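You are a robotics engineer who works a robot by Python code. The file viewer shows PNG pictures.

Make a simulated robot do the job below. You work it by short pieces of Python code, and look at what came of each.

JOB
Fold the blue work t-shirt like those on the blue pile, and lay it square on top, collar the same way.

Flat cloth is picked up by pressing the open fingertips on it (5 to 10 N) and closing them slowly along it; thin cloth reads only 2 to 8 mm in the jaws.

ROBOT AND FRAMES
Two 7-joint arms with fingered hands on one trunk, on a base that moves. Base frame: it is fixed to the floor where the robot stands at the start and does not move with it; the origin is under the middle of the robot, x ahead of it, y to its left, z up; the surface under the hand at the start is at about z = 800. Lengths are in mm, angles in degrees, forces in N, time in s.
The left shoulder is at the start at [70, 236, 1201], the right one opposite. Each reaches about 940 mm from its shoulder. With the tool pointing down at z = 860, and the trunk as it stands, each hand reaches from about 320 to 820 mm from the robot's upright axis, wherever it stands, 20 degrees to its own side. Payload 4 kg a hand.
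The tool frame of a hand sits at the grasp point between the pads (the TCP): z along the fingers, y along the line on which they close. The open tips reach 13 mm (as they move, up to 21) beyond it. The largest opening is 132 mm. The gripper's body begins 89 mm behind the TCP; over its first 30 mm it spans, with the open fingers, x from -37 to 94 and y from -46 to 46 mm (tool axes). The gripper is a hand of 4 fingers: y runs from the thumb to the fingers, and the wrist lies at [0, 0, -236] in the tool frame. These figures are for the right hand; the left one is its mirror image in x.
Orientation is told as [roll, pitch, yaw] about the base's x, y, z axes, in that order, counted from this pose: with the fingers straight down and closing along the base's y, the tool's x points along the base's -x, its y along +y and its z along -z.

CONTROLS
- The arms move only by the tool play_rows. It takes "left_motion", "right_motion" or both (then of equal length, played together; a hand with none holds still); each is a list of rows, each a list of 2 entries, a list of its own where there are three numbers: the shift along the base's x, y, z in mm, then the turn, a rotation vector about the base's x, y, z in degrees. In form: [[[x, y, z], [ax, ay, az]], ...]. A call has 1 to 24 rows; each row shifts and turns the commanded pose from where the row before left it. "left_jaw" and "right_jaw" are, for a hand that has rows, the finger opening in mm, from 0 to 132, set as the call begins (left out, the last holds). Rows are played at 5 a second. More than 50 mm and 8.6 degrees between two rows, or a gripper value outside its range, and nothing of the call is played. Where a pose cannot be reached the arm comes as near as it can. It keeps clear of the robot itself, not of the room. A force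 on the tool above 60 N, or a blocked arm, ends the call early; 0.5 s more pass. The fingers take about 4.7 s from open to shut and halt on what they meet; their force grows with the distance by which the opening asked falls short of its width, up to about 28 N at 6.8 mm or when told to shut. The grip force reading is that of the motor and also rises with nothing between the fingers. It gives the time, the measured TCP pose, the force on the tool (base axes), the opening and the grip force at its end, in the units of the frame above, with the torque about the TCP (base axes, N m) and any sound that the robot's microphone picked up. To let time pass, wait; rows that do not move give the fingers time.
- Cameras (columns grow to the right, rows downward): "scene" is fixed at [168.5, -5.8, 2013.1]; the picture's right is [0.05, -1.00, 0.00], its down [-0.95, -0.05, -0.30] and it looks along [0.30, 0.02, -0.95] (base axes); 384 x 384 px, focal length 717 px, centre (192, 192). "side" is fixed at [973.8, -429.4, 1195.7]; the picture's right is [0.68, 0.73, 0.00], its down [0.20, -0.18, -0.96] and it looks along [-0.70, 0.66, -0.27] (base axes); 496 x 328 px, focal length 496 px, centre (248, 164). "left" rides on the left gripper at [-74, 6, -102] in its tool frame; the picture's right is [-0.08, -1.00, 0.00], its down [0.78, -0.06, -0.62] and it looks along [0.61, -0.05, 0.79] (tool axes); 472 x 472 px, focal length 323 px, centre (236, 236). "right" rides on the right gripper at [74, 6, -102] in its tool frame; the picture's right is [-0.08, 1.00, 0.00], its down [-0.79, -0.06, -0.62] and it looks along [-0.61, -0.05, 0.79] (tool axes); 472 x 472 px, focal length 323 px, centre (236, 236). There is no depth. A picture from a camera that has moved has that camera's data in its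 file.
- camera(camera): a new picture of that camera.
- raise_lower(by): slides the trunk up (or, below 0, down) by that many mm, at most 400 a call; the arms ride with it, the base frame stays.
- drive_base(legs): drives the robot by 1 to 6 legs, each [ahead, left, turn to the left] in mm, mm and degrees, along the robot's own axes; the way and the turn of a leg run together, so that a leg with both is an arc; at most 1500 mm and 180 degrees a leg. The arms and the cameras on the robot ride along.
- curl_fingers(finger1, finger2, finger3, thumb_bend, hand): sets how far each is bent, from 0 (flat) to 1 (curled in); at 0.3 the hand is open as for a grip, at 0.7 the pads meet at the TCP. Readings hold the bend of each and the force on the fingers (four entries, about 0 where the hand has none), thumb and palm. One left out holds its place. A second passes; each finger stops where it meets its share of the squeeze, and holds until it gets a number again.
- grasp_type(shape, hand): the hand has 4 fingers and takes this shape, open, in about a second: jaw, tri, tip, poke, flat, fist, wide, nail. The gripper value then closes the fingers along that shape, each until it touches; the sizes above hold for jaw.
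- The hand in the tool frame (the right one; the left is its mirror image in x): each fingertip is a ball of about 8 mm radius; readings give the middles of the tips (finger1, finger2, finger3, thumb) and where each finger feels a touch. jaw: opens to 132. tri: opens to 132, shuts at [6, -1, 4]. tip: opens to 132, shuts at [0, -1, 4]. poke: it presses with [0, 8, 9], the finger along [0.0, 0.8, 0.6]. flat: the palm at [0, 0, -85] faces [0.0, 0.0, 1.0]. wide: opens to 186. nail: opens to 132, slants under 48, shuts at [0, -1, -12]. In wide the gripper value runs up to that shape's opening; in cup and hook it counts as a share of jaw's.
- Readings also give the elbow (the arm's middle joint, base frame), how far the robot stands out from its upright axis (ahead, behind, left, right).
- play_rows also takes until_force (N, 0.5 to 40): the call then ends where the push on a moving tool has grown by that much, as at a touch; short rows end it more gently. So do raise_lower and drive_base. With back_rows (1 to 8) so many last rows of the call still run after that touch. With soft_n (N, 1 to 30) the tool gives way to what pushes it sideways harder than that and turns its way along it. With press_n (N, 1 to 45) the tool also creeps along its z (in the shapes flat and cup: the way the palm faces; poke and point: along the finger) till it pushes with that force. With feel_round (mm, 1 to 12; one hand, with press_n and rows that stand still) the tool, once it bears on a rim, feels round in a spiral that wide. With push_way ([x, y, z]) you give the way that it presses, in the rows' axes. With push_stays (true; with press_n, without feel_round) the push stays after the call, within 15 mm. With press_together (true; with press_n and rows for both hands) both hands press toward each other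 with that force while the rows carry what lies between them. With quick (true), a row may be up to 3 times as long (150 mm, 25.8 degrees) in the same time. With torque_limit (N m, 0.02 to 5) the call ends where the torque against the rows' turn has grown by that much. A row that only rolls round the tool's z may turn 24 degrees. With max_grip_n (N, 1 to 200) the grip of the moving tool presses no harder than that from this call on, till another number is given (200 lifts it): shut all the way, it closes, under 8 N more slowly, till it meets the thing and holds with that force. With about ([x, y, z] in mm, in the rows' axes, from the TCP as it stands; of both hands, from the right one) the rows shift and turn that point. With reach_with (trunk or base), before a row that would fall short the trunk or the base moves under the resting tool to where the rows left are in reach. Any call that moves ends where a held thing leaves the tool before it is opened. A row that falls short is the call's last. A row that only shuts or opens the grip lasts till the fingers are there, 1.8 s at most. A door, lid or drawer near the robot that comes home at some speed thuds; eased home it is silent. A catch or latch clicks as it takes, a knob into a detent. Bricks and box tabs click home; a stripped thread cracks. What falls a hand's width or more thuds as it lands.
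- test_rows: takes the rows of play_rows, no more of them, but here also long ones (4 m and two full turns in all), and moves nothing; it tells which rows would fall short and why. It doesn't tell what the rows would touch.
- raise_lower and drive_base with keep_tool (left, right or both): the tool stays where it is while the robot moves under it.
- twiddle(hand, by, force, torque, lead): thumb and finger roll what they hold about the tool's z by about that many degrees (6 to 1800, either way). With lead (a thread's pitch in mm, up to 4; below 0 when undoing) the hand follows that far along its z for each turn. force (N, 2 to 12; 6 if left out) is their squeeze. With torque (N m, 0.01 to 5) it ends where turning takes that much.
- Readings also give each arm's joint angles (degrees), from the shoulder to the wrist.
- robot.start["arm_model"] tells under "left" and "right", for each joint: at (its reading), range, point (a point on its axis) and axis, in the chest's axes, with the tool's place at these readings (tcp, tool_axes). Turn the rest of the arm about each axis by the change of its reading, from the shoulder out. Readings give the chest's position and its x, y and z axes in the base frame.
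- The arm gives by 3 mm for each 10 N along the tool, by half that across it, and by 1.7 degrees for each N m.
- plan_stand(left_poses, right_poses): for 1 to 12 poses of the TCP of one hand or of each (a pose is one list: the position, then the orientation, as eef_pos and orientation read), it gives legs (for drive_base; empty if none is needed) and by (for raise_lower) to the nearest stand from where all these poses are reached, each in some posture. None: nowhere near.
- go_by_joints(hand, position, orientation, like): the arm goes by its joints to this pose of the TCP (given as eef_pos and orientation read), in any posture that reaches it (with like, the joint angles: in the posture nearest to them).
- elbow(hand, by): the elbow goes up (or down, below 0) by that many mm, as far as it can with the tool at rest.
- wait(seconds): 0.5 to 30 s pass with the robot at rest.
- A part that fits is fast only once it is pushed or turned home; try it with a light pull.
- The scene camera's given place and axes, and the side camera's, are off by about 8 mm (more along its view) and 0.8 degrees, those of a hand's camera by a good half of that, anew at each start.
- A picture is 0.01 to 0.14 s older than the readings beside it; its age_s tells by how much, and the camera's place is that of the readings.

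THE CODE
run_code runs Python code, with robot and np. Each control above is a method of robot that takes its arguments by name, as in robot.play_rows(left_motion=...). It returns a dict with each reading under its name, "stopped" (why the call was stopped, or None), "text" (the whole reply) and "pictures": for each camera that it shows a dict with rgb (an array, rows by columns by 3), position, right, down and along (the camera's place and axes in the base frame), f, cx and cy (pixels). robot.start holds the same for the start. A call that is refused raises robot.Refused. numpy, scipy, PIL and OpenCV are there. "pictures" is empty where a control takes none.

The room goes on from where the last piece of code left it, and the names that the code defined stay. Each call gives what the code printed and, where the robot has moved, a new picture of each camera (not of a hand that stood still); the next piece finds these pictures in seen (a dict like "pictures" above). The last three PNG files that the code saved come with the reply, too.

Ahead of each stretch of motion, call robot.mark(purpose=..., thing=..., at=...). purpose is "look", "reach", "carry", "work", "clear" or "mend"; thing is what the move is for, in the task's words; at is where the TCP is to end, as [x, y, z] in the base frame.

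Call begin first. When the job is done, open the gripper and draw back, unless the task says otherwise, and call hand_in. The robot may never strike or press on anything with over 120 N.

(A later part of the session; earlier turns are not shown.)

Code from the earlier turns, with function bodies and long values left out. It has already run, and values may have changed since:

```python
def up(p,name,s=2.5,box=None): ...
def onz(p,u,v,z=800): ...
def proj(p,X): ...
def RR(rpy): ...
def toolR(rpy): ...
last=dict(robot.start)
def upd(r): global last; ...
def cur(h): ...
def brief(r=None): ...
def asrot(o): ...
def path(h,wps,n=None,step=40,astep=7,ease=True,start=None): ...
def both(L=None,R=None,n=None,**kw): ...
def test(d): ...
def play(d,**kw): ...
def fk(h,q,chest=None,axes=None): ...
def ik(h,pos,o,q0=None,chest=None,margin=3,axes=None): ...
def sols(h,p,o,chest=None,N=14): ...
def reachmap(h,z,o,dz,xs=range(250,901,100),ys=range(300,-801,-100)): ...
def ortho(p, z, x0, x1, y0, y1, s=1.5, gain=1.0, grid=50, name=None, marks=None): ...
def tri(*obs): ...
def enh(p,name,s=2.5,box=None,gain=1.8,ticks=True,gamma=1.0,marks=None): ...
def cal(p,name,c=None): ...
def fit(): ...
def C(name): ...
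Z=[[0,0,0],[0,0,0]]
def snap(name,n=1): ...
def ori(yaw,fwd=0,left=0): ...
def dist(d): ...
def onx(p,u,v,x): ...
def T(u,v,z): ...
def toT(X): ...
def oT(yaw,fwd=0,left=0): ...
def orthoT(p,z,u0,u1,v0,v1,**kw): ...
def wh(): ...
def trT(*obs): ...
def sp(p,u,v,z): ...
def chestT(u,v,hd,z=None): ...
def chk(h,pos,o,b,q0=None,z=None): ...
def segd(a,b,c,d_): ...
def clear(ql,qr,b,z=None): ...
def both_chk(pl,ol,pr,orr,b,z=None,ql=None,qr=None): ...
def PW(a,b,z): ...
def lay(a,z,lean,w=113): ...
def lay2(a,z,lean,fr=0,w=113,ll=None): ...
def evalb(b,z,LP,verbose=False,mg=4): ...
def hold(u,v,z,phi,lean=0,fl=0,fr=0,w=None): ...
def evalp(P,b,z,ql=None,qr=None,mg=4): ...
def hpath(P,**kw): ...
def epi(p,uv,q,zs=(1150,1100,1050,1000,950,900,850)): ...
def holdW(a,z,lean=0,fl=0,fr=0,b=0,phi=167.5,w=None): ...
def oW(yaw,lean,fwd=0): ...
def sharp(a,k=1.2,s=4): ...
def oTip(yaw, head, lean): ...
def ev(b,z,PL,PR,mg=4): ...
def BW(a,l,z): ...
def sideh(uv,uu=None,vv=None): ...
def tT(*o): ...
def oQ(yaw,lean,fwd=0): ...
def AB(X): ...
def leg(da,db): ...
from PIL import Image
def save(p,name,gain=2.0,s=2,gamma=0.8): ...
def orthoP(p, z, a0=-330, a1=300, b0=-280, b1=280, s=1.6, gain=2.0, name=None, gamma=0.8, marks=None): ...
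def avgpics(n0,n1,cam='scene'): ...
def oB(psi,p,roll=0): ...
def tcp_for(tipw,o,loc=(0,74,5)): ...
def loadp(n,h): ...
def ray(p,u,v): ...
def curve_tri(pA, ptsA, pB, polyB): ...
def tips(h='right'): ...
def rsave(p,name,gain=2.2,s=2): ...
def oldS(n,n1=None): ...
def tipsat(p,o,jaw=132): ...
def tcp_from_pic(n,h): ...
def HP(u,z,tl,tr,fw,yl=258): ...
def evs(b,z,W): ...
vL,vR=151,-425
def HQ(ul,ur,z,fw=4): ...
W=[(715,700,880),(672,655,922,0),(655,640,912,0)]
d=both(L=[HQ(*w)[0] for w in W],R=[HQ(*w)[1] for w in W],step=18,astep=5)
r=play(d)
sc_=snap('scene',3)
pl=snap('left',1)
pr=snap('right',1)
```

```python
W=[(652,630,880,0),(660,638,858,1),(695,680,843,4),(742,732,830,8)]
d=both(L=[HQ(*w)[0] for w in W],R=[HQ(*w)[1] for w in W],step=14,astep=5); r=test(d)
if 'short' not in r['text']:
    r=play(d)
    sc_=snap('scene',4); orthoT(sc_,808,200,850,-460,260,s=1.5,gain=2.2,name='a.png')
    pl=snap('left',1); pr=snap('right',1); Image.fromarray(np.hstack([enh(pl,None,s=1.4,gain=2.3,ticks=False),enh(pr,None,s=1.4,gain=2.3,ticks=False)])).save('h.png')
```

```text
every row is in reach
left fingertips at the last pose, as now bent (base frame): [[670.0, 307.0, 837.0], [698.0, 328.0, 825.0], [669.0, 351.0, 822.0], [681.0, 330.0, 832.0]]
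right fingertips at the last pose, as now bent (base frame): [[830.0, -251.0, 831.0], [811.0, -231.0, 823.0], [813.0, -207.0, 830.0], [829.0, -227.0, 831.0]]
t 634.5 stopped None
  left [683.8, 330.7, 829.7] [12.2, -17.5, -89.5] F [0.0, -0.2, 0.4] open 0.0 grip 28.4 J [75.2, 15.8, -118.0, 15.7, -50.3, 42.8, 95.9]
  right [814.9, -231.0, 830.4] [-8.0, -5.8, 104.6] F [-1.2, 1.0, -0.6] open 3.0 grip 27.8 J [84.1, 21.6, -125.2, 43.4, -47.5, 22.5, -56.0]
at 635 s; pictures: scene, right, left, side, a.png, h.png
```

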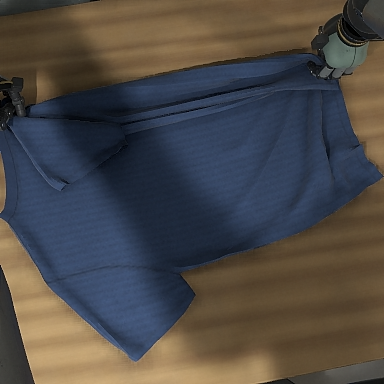

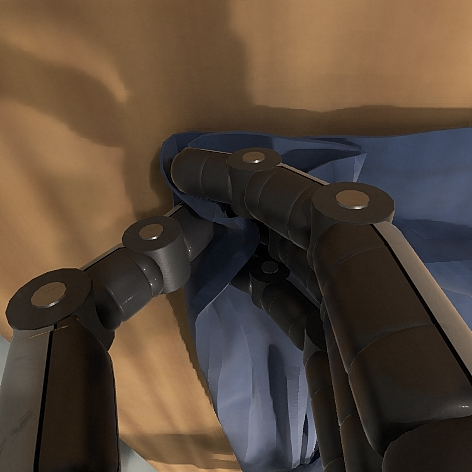

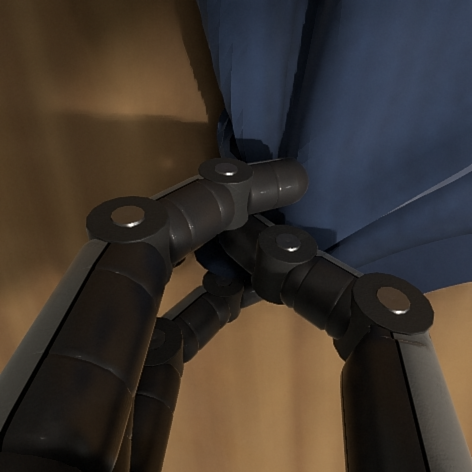

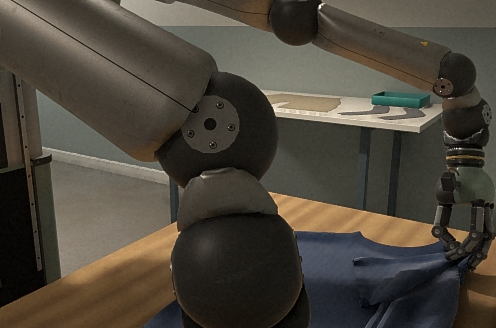

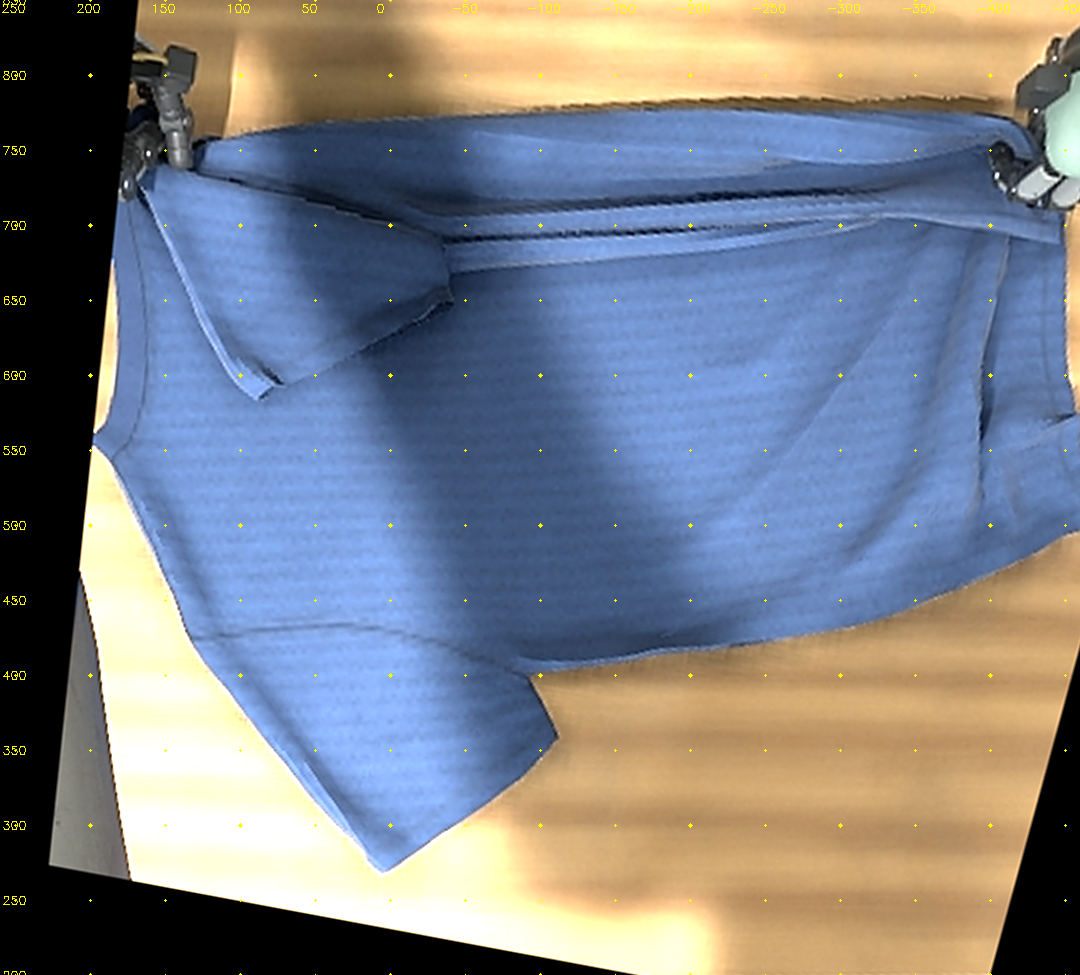

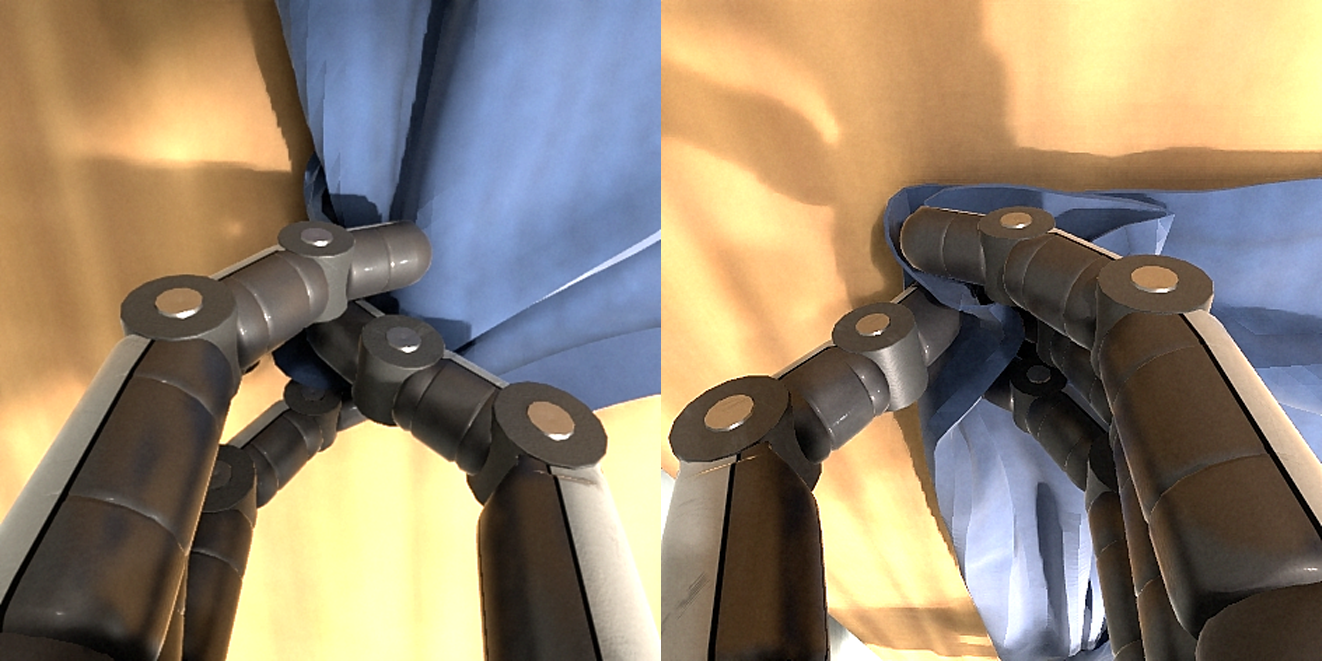

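```python
robot.mark(purpose='clear',thing='blue work t-shirt: let go of the folded side',at=T(735,-137,880).round(0).tolist())
r=upd(robot.play_rows(left_motion=[Z]*9,right_motion=[Z]*9,left_jaw=48,right_jaw=48)); brief(r)
d=both(L=[(T(742,160,842),None),(T(738,168,882),None)],R=[(T(732,-436,842),None),(T(730,-446,882),None)],step=14)
r=play(d)
sc_=snap('scene',4); orthoT(sc_,808,200,850,-460,260,s=1.5,gain=2.2,name='a.png')
pl=snap('left',1); pr=snap('right',1); Image.fromarray(np.hstack([enh(pl,None,s=1.4,gain=2.3,ticks=False),enh(pr,None,s=1.4,gain=2.3,ticks=False)])).save('h.png')
```

```text
t 637.4 stopped None
  left [684.6, 330.5, 829.6] [12.3, -17.5, -89.6] F [0.3, 0.2, 0.7] open 48.6 grip 0.1 J [75.3, 15.8, -118.0, 15.7, -50.2, 42.8, 96.0]
  right [815.1, -231.1, 830.1] [-8.1, -5.7, 104.6] F [-0.7, 0.4, -0.9] open 48.1 grip 0.1 J [84.1, 21.7, -125.2, 43.6, -47.5, 22.3, -56.0]
t 639.8 stopped None
  left [670.9, 344.5, 883.1] [12.3, -17.4, -89.5] F [0.2, 0.2, 0.1] open 48.8 grip 0.1 J [81.8, 28.7, -106.5, 36.6, -58.3, 29.0, 93.8]
  right [817.4, -252.2, 882.3] [-8.1, -5.8, 104.6] F [-0.9, 0.5, -0.8] open 48.1 grip 0.0 J [90.4, 27.0, -124.3, 51.1, -51.6, 21.6, -56.8]
at 640 s; pictures: scene, right, left, side, a.png, h.png
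```

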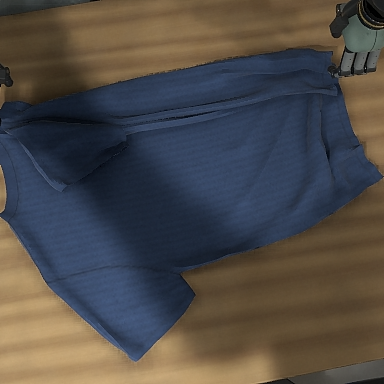

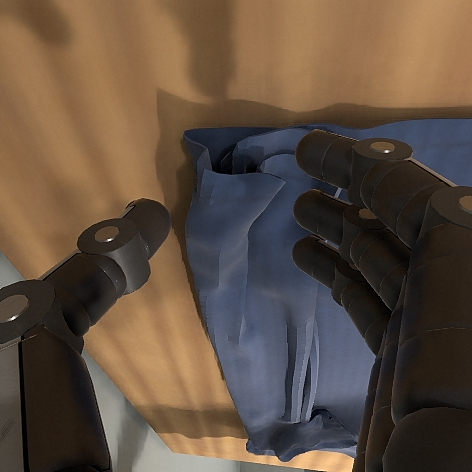

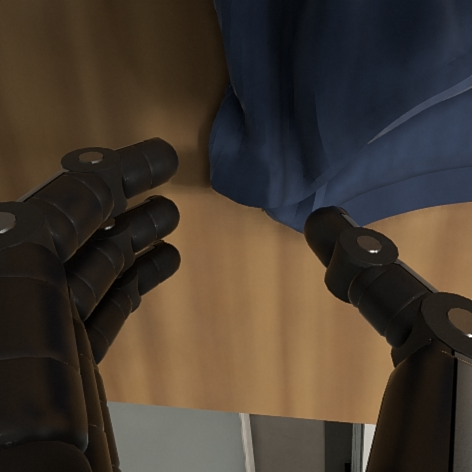

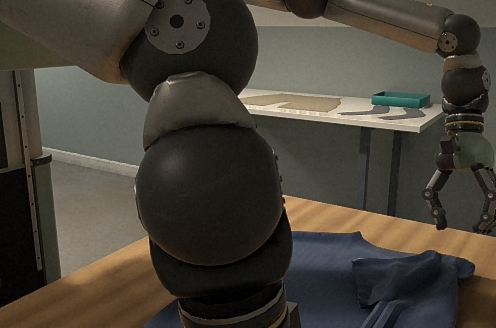

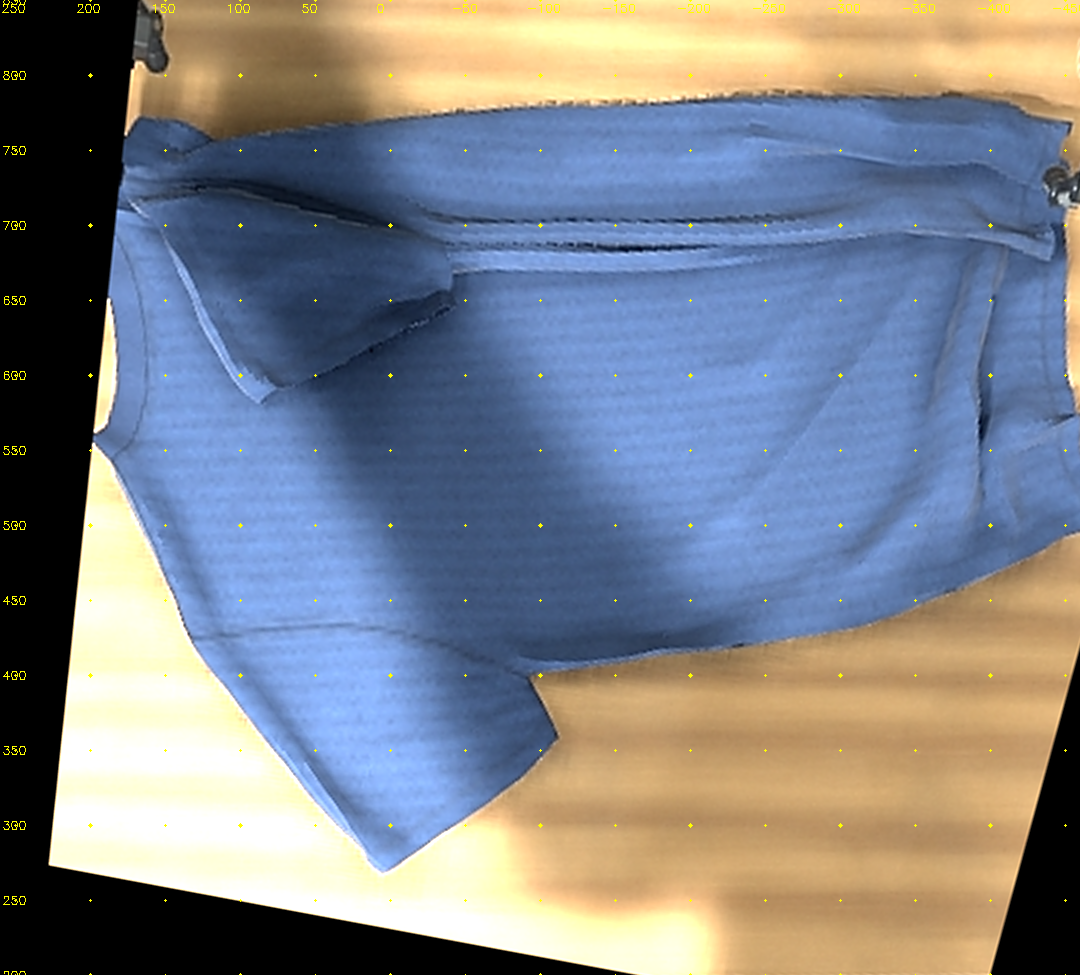

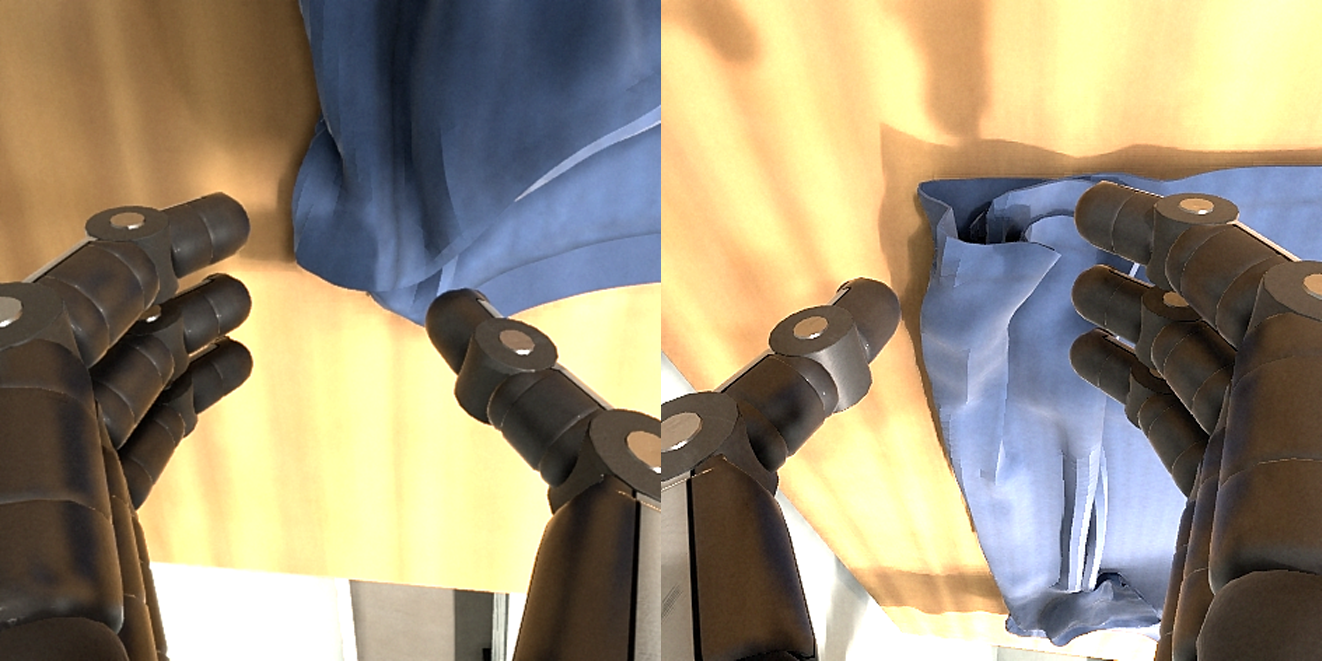

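```python
robot.mark(purpose='reach',thing='blue work t-shirt: near sleeve tip and near hem corner',at=T(283,3,860).round(0).tolist())
r=upd(robot.drive_base(legs=[[-130,0,0]])); brief(r); x,y,h=last['robot x, y, heading']; print(toT([x,y,0]),h)
d=both(L=[(T(470,110,935),oT(180,0,-8)),(T(300,20,900),oT(95,0,0))],R=[(T(540,-470,925),oT(90,2,0)),(T(490,-470,925),oT(90,0,0))],step=32,astep=8)
print(len(d['left_motion'])); r=test(d)
if 'short' not in r['text']:
    r=play(d)
    pr=snap('right',3); pl=snap('left',3)
    save(pr,'r.png',2.0); save(pl,'l.png',2.3); orthoT(pr,806,330,680,-560,-230,s=2.6,gain=2.2,name='a.png',grid=25);
```

```text
t 641.7 stopped None
  left [544.5, 312.2, 883.5] [12.3, -17.5, -89.6] F [-0.6, 0.1, 0.6] open 48.8 grip 0.0 J [81.8, 28.5, -106.6, 36.3, -58.3, 29.3, 93.7]
  right [691.4, -283.8, 882.1] [-8.1, -5.8, 104.6] F [0.0, 0.5, -1.3] open 48.1 grip 0.0 J [90.4, 26.9, -124.3, 50.9, -51.6, 21.7, -56.9]
[-110.4 -138.4    0. ] 14.2
23
every row is in reach
left fingertips at the last pose, as now bent (base frame): [[249.0, 105.0, 895.0], [256.0, 83.0, 895.0], [264.0, 61.0, 895.0], [319.0, 105.0, 897.0]]
right fingertips at the last pose, as now bent (base frame): [[565.0, -364.0, 920.0], [559.0, -342.0, 920.0], [554.0, -320.0, 920.0], [623.0, -326.0, 922.0]]
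t 647.3 stopped None
  left [286.1, 93.7, 899.8] [0.4, 0.2, 109.4] F [0.1, 0.0, 0.4] open 48.8 grip 0.0 J [102.5, 31.7, -126.8, 121.5, -58.4, -5.6, -0.1]
  right [590.1, -334.5, 924.6] [-0.1, 0.1, 104.2] F [-0.7, 0.5, -1.3] open 48.1 grip 0.0 J [100.6, 39.7, -123.9, 79.4, -64.4, 12.4, -49.8]
at 647 s; pictures: scene, right, left, side, r.png, l.png, a.png
```

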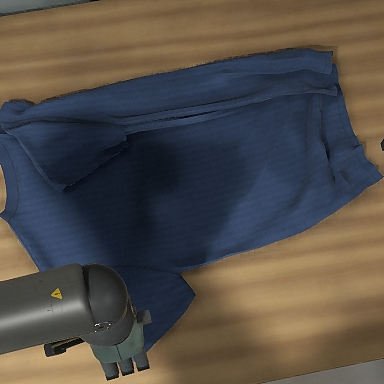

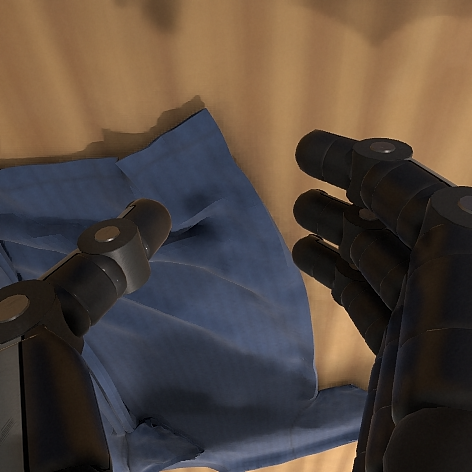

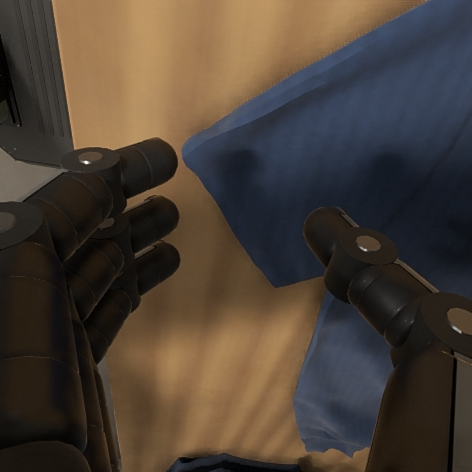

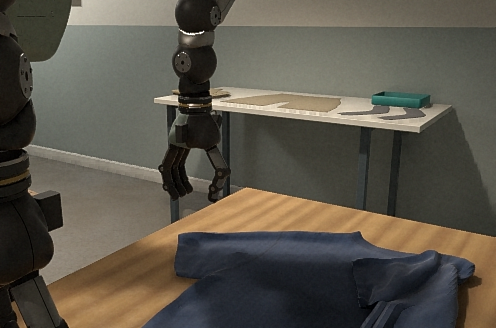

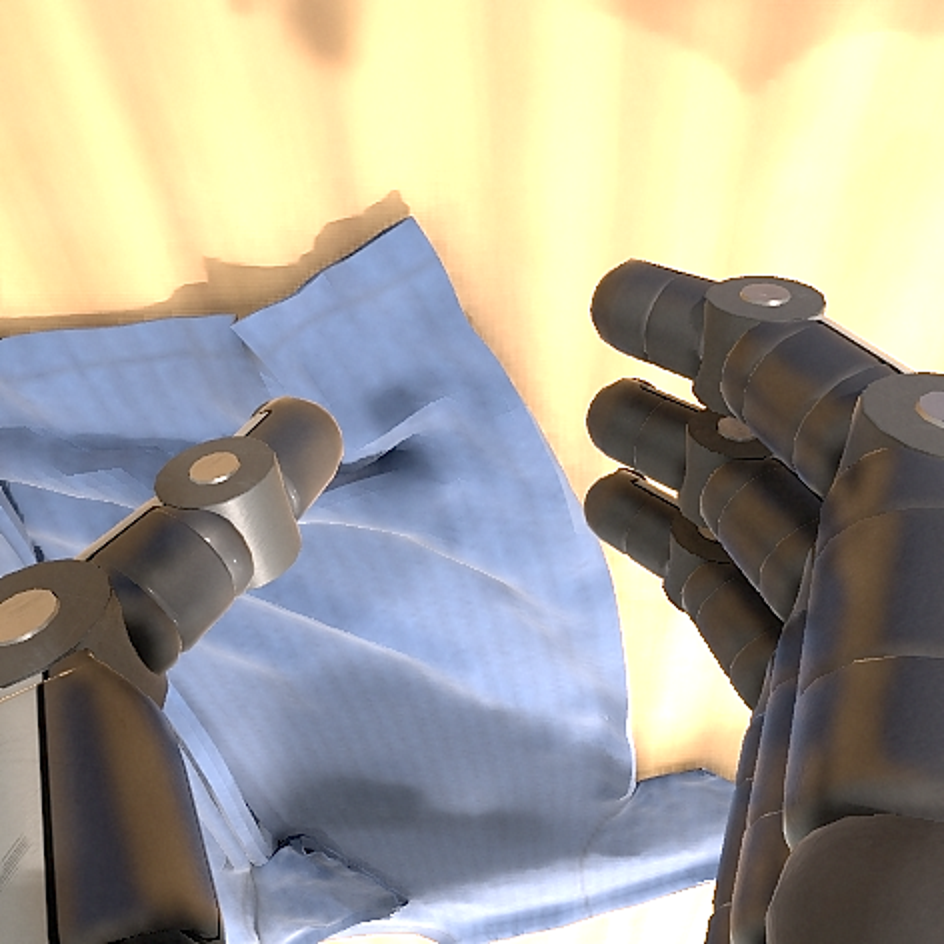

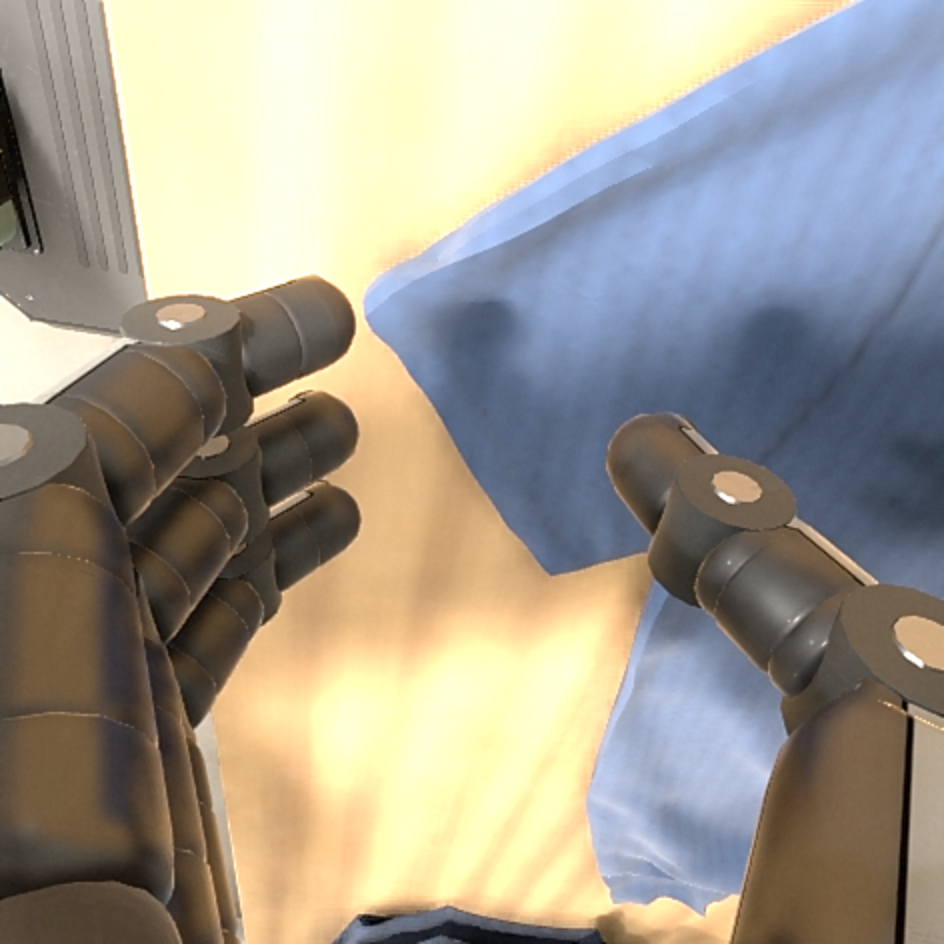

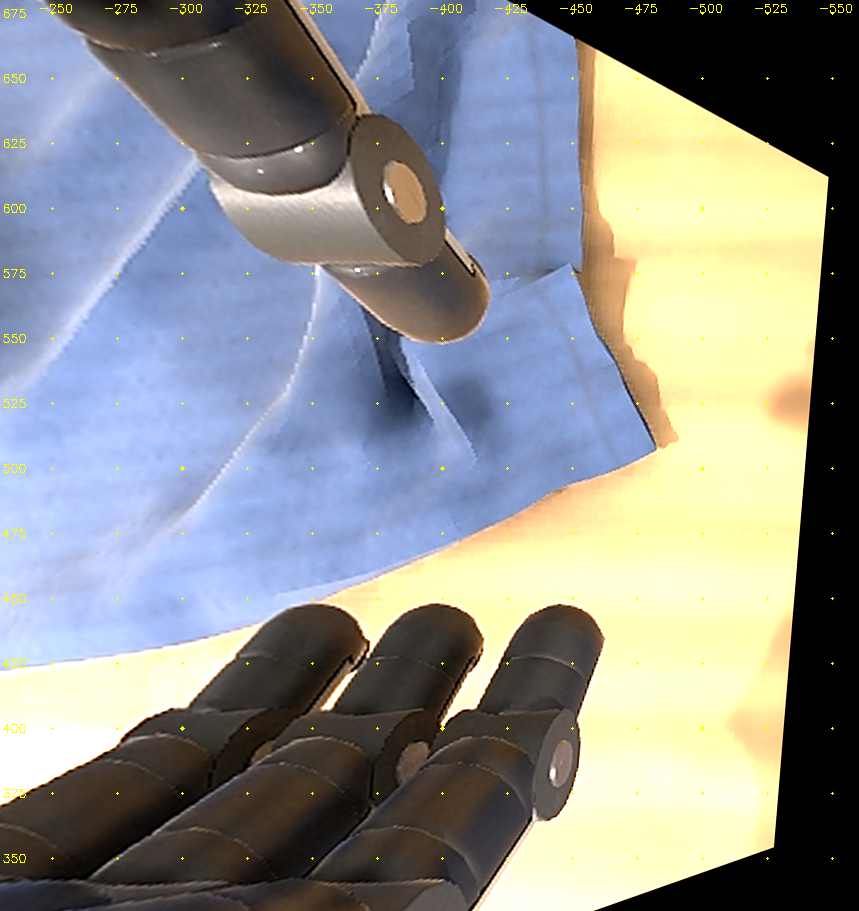

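```python
print(toT(onz(pl,(183,152),805)).round(0),toT(onz(pr,(206,108),805)).round(0))
d=both(L=[(T(291,6,860),oT(90,0,0)),(T(290,4,824),oT(90,0,0))],R=[(T(510,-464,870),oT(110,0,0)),(T(515,-462,824),oT(113,0,0))],step=22,astep=6)
r=play(d)
r=upd(robot.play_rows(left_motion=[[[0,0,-3],[0,0,0]]]*2+[Z]*3,right_motion=[[[0,0,-3],[0,0,0]]]*2+[Z]*3,press_n=4)); brief(r)
r=upd(robot.play_rows(left_motion=[Z]*9,right_motion=[Z]*9,left_jaw=0,right_jaw=0,press_n=4)); brief(r); print(last['left_fingertips'],last['right_fingertips'])
pl=snap('left',1); pr=snap('right',1); Image.fromarray(np.hstack([enh(pl,None,s=1.4,gain=2.3,ticks=False),enh(pr,None,s=1.4,gain=2.3,ticks=False)])).save('h.png')
```

```text
Traceback (most recent call last):
  File "code221", line 1, in <module>
    print(toT(onz(pl,(183,152),805)).round(0),toT(onz(pr,(206,108),805)).round(0))
              ~~~^^^^^^^^^^^^^^^^^^
  File "code2", line 6, in onz
    o,d=ray(p,u,v); return o+d*(z-o[2])/d[2]
        ~~~^^^^^^^
  File "code185", line 2, in ray
    d=p['along']+(u-p['cx'])/p['f']*p['right']+(v-p['cy'])/p['f']*p['down']; return d/np.linalg.norm(d)
                  ~^~~~~~~~
TypeError: unsupported operand type(s) for -: 'tuple' and 'float'
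at 647 s; pictures: none, as the robot has not moved
```

```python
def ray1(p,u,v):
    d=p['along']+(u-p['cx'])/p['f']*p['right']+(v-p['cy'])/p['f']*p['down']; return d/np.linalg.norm(d)
def ray(p,u,v): return p['position'],ray1(p,u,v)
a1=toT(onz(pl,183,152,805)); a2=toT(onz(pr,206,108,805)); print(a1.round(0),a2.round(0))
if abs(a1[0]-270)<10 and abs(a1[1]-3)<12:
    d=both(L=[(T(a1[0]+21,a1[1]+3,860),oT(90,0,0)),(T(a1[0]+20,a1[1]+1,824),oT(90,0,0))],R=[(T(510,-464,870),oT(110,0,0)),(T(515,-462,824),oT(113,0,0))],step=22,astep=6)
    r=play(d)
    r=upd(robot.play_rows(left_motion=[[[0,0,-3],[0,0,0]]]*2+[Z]*3,right_motion=[[[0,0,-3],[0,0,0]]]*2+[Z]*3,press_n=4)); brief(r)
    r=upd(robot.play_rows(left_motion=[Z]*9,right_motion=[Z]*9,left_jaw=0,right_jaw=0,press_n=4)); brief(r); print(last['left_fingertips'],last['right_fingertips'])
    pl=snap('left',1); pr=snap('right',1); Image.fromarray(np.hstack([enh(pl,None,s=1.4,gain=2.3,ticks=False),enh(pr,None,s=1.4,gain=2.3,ticks=False)])).save('h.png')
```

```text
[268.   1. 805.] [ 507. -482.  805.]
t 649.4 stopped None
  left [278.8, 73.3, 823.4] [-0.1, -0.3, 104.0] F [-0.4, 0.5, 0.4] open 48.8 grip 0.1 J [90.4, 27.0, -127.1, 114.5, -55.7, -14.4, -7.2]
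  right [613.1, -319.7, 824.7] [0.3, -0.1, 127.5] F [-0.7, 0.3, -1.1] open 48.1 grip 0.1 J [86.8, 30.5, -123.9, 61.1, -57.0, 13.8, -77.8]
t 650.6 stopped None
  left [278.8, 72.5, 813.9] [-0.2, -0.2, 104.1] F [-0.5, 1.1, 6.1] open 48.6 grip 0.0 J [89.1, 26.6, -127.4, 113.1, -54.9, -15.1, -8.0]
  right [613.0, -319.4, 816.9] [-0.4, 0.0, 127.5] F [-1.2, 0.4, 3.9] open 47.7 grip 0.1 J [85.8, 30.6, -123.7, 60.7, -55.7, 13.2, -77.9]
t 655.4 stopped None
  left [279.6, 73.1, 815.5] [-0.1, -0.2, 104.1] F [0.3, 0.6, 6.4] open 0.0 grip 27.9 J [89.3, 26.8, -127.2, 113.2, -55.2, -14.8, -8.1]
  right [613.2, -319.0, 817.2] [-0.1, 0.0, 127.6] F [0.2, 1.5, 3.0] open 0.0 grip 27.4 J [85.9, 30.3, -123.8, 60.3, -56.0, 13.5, -78.0]
[[-22.9, -13.7, -1.9], [0.3, 6.7, 7.3], [23.4, -12.5, -2.6], [0.0, -8.7, 2.4]] [[22.8, -12.8, -1.6], [-0.7, 8.7, 7.8], [-23.1, -11.2, -0.8], [-0.6, -6.4, 1.0]]
at 655 s; pictures: scene, right, left, side, h.png
```

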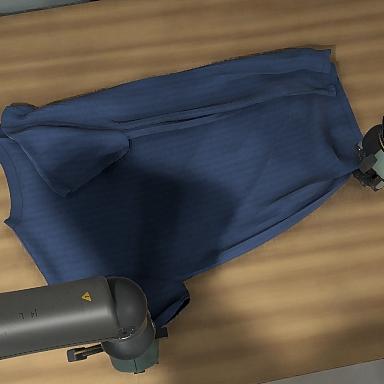

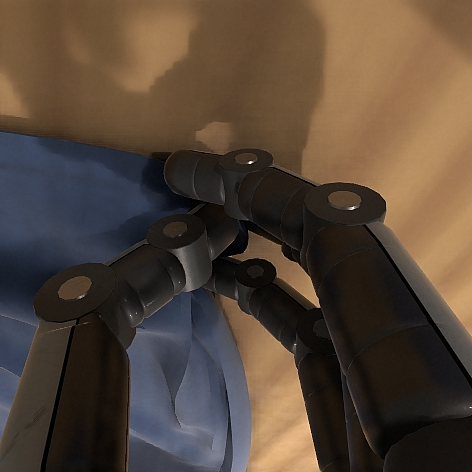

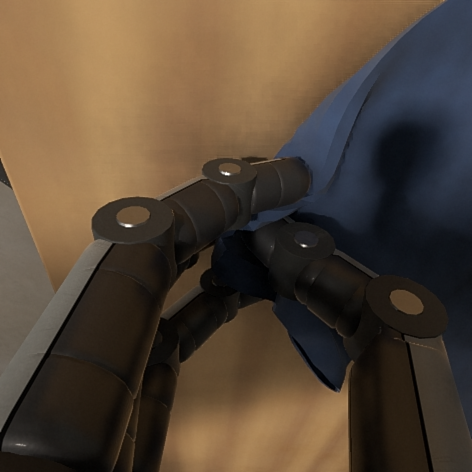

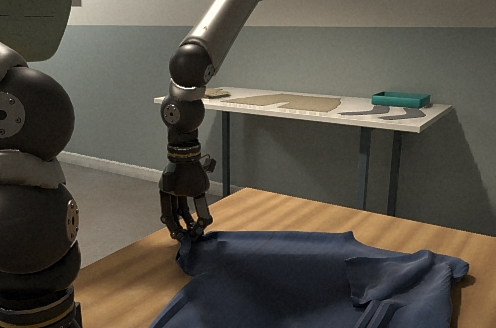

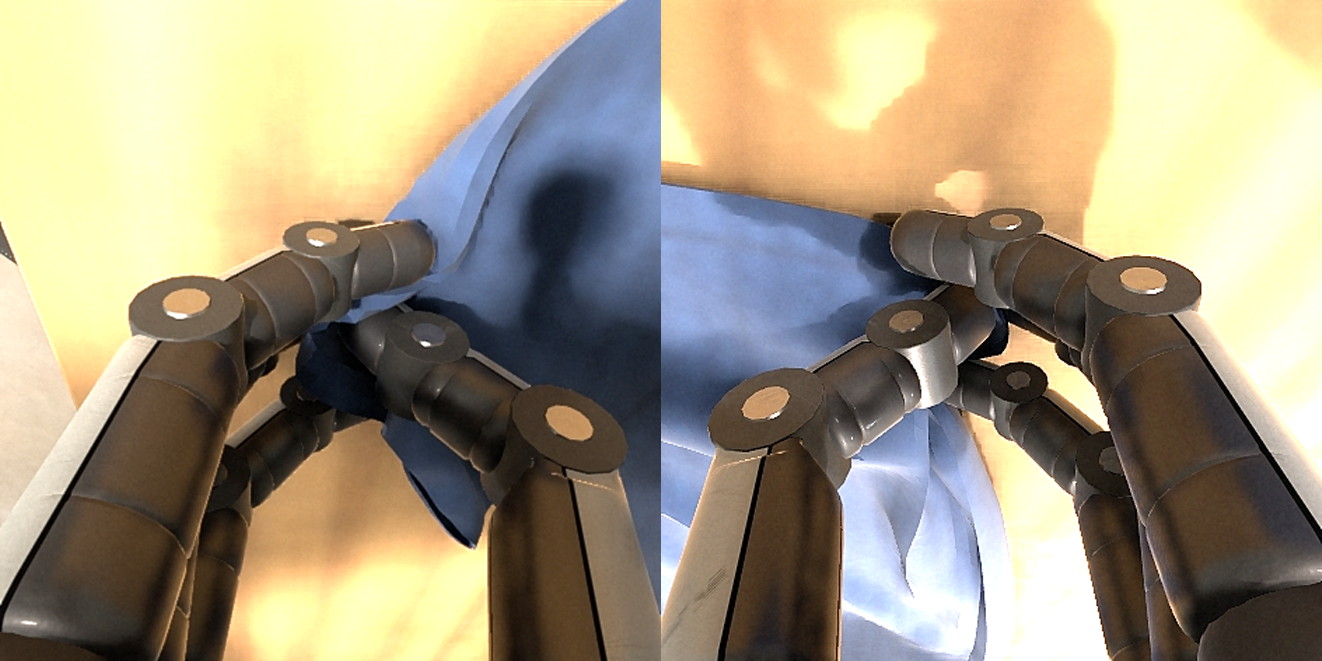

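```python
robot.mark(purpose='work',thing='blue work t-shirt: fold the near side in',at=T(680,4,835).round(0).tolist())
d=both(L=[(T(290,2,835),None)],R=[(T(500,-460,832),oT(108,0,0)),(T(450,-448,838),oT(95,0,0))],step=16,astep=5)
r=play(d); print(last['left_fingertips'],last['right_fingertips'])
sc_=snap('scene',4); orthoT(sc_,808,200,850,-460,260,s=1.5,gain=2.2,name='a.png')
pl=snap('left',1); pr=snap('right',1); Image.fromarray(np.hstack([enh(pl,None,s=1.4,gain=2.3,ticks=False),enh(pr,None,s=1.4,gain=2.3,ticks=False)])).save('h.png')
```

```text
t 657.3 stopped None
  left [279.8, 73.1, 833.1] [-0.1, -0.3, 104.1] F [0.3, 0.0, 0.0] open 0.0 grip 28.5 J [91.2, 27.6, -126.1, 115.3, -56.9, -13.7, -6.7]
  right [546.5, -324.8, 835.7] [0.1, -0.2, 109.0] F [-0.6, 0.6, -1.2] open 0.0 grip 27.8 J [87.2, 41.7, -117.2, 82.2, -60.8, 1.7, -53.4]
[[-22.9, -13.7, -1.9], [-0.6, 9.1, 8.4], [23.4, -12.5, -2.6], [-0.2, -6.1, 0.2]] [[23.0, -14.6, -1.8], [-0.6, 12.3, 7.7], [-23.7, -12.6, -1.9], [0.1, -2.4, -0.8]]
at 658 s; pictures: scene, right, left, side, a.png, h.png
```

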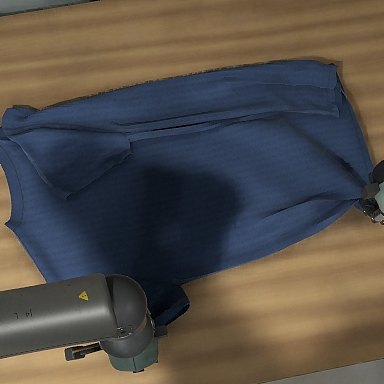

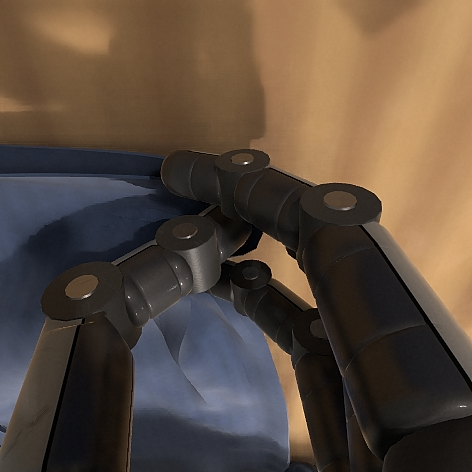

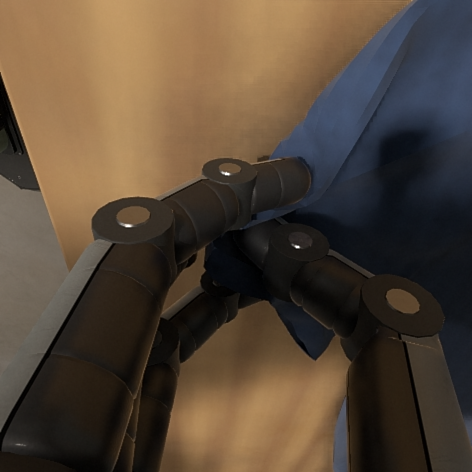

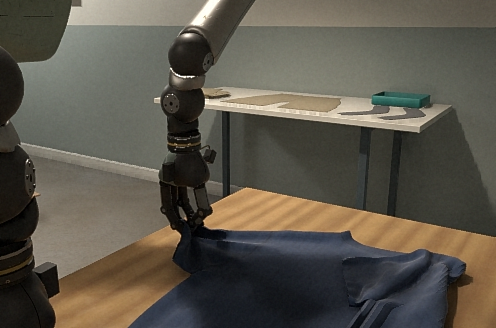

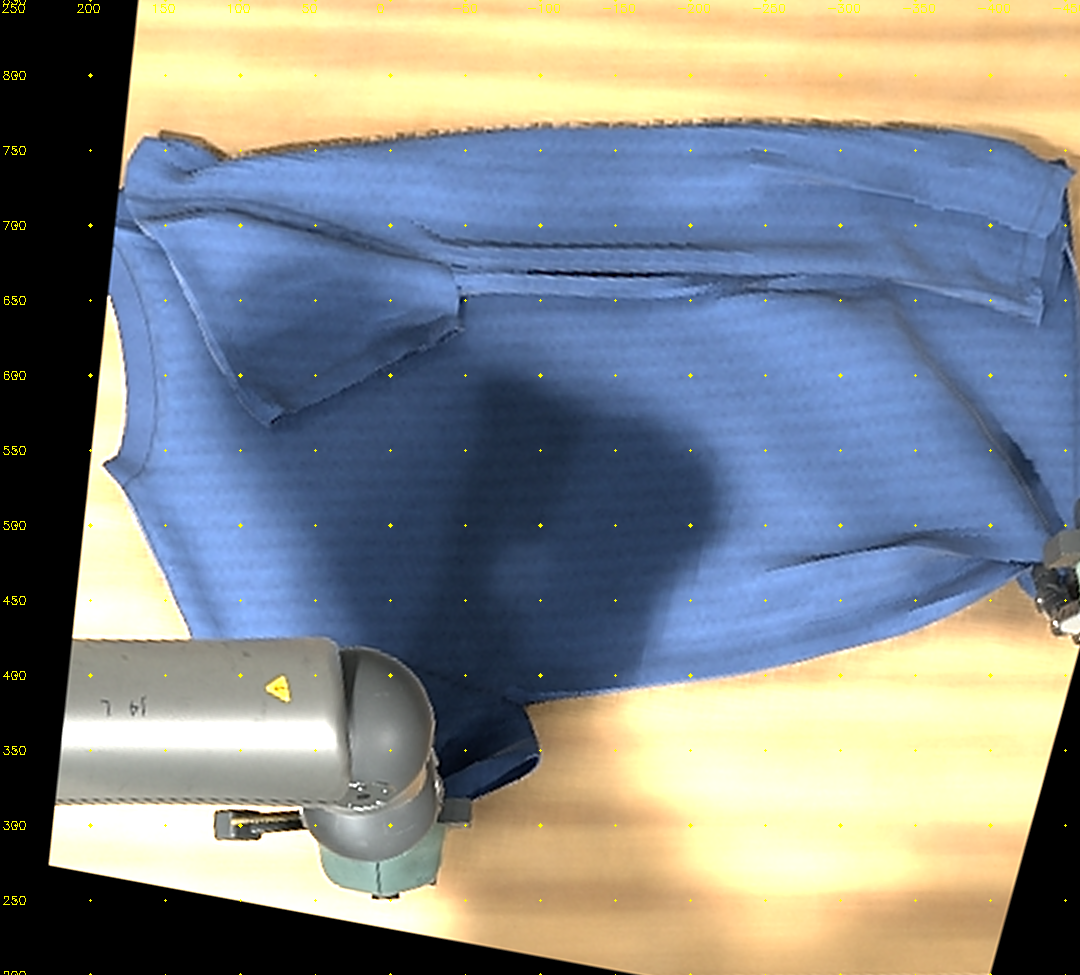

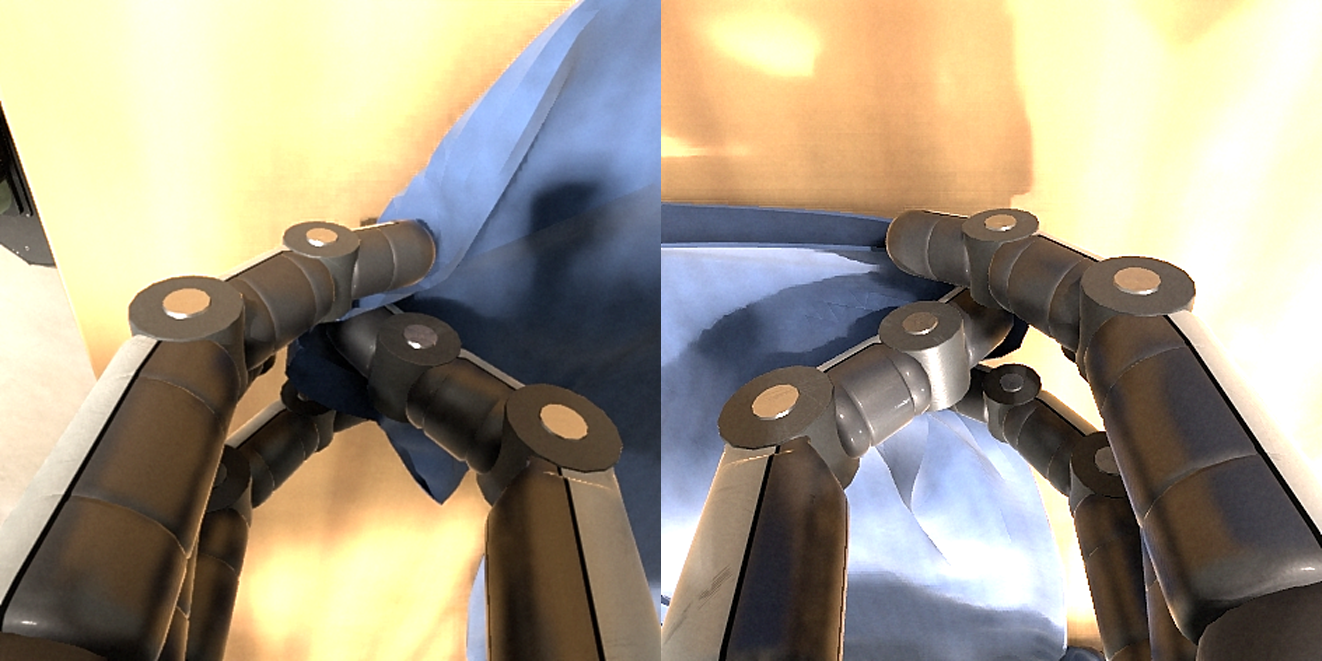

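```python
d=both(L=[(T(325,3,885),oT(90,0,0)),(T(400,4,930),oT(90,0,0)),(T(500,5,945),oT(90,0,0))],R=[(T(455,-449,852),oT(93,0,0)),(T(468,-451,868),oT(91,0,0)),(T(492,-453,882),oT(90,0,0))],step=20,astep=5)
r=test(d)
if 'short' not in r['text']:
    r=play(d); print(last['left_fingertips'],last['right_fingertips'])
    r=upd(robot.drive_base(legs=[[115,0,0]],keep_tool='both')); brief(r)
    sc_=snap('scene',3); orthoT(sc_,808,300,850,-460,260,s=1.5,gain=2.2,name='a.png')
    pl=snap('left',1); pr=snap('right',1); Image.fromarray(np.hstack([enh(pl,None,s=1.4,gain=2.3,ticks=False),enh(pr,None,s=1.4,gain=2.3,ticks=False)])).save('h.png')
```

```text
every row is in reach
left fingertips at the last pose, as now bent (base frame): [[490.0, 154.0, 947.0], [475.0, 126.0, 937.0], [502.0, 110.0, 947.0], [489.0, 130.0, 945.0]]
right fingertips at the last pose, as now bent (base frame): [[608.0, -336.0, 884.0], [577.0, -320.0, 874.0], [596.0, -291.0, 884.0], [591.0, -316.0, 883.0]]
t 661.1 stopped None
  left [484.3, 128.6, 945.3] [-0.1, 0.1, 104.3] F [0.0, 0.2, 0.3] open 0.0 grip 28.1 J [102.1, 18.4, -122.9, 78.6, -63.2, 16.5, -29.0]
  right [588.2, -316.9, 881.5] [0.1, 0.0, 104.5] F [-0.9, 0.8, -1.4] open 0.0 grip 28.1 J [90.9, 38.2, -115.1, 74.7, -66.3, 6.9, -52.5]
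[[-22.9, -13.7, -1.9], [-0.5, 9.9, 9.3], [23.2, -13.8, -2.3], [-0.6, -5.3, -0.1]] [[23.0, -14.6, -1.8], [-0.6, 12.3, 7.7], [-23.7, -12.6, -1.9], [0.1, -2.4, -0.8]]
t 664.5 stopped None
  left [484.1, 128.4, 945.1] [-0.2, 0.1, 104.4] F [0.0, -0.1, 0.5] open 0.0 grip 27.7 J [103.6, 28.9, -119.2, 107.2, -64.9, 4.5, -13.5]
  right [589.0, -316.4, 881.8] [0.2, 0.0, 104.4] F [-0.6, 0.5, -1.2] open 0.0 grip 27.8 J [92.1, 53.1, -115.4, 103.3, -66.6, -4.1, -41.2]
at 665 s; pictures: scene, right, left, side, a.png, h.png
```

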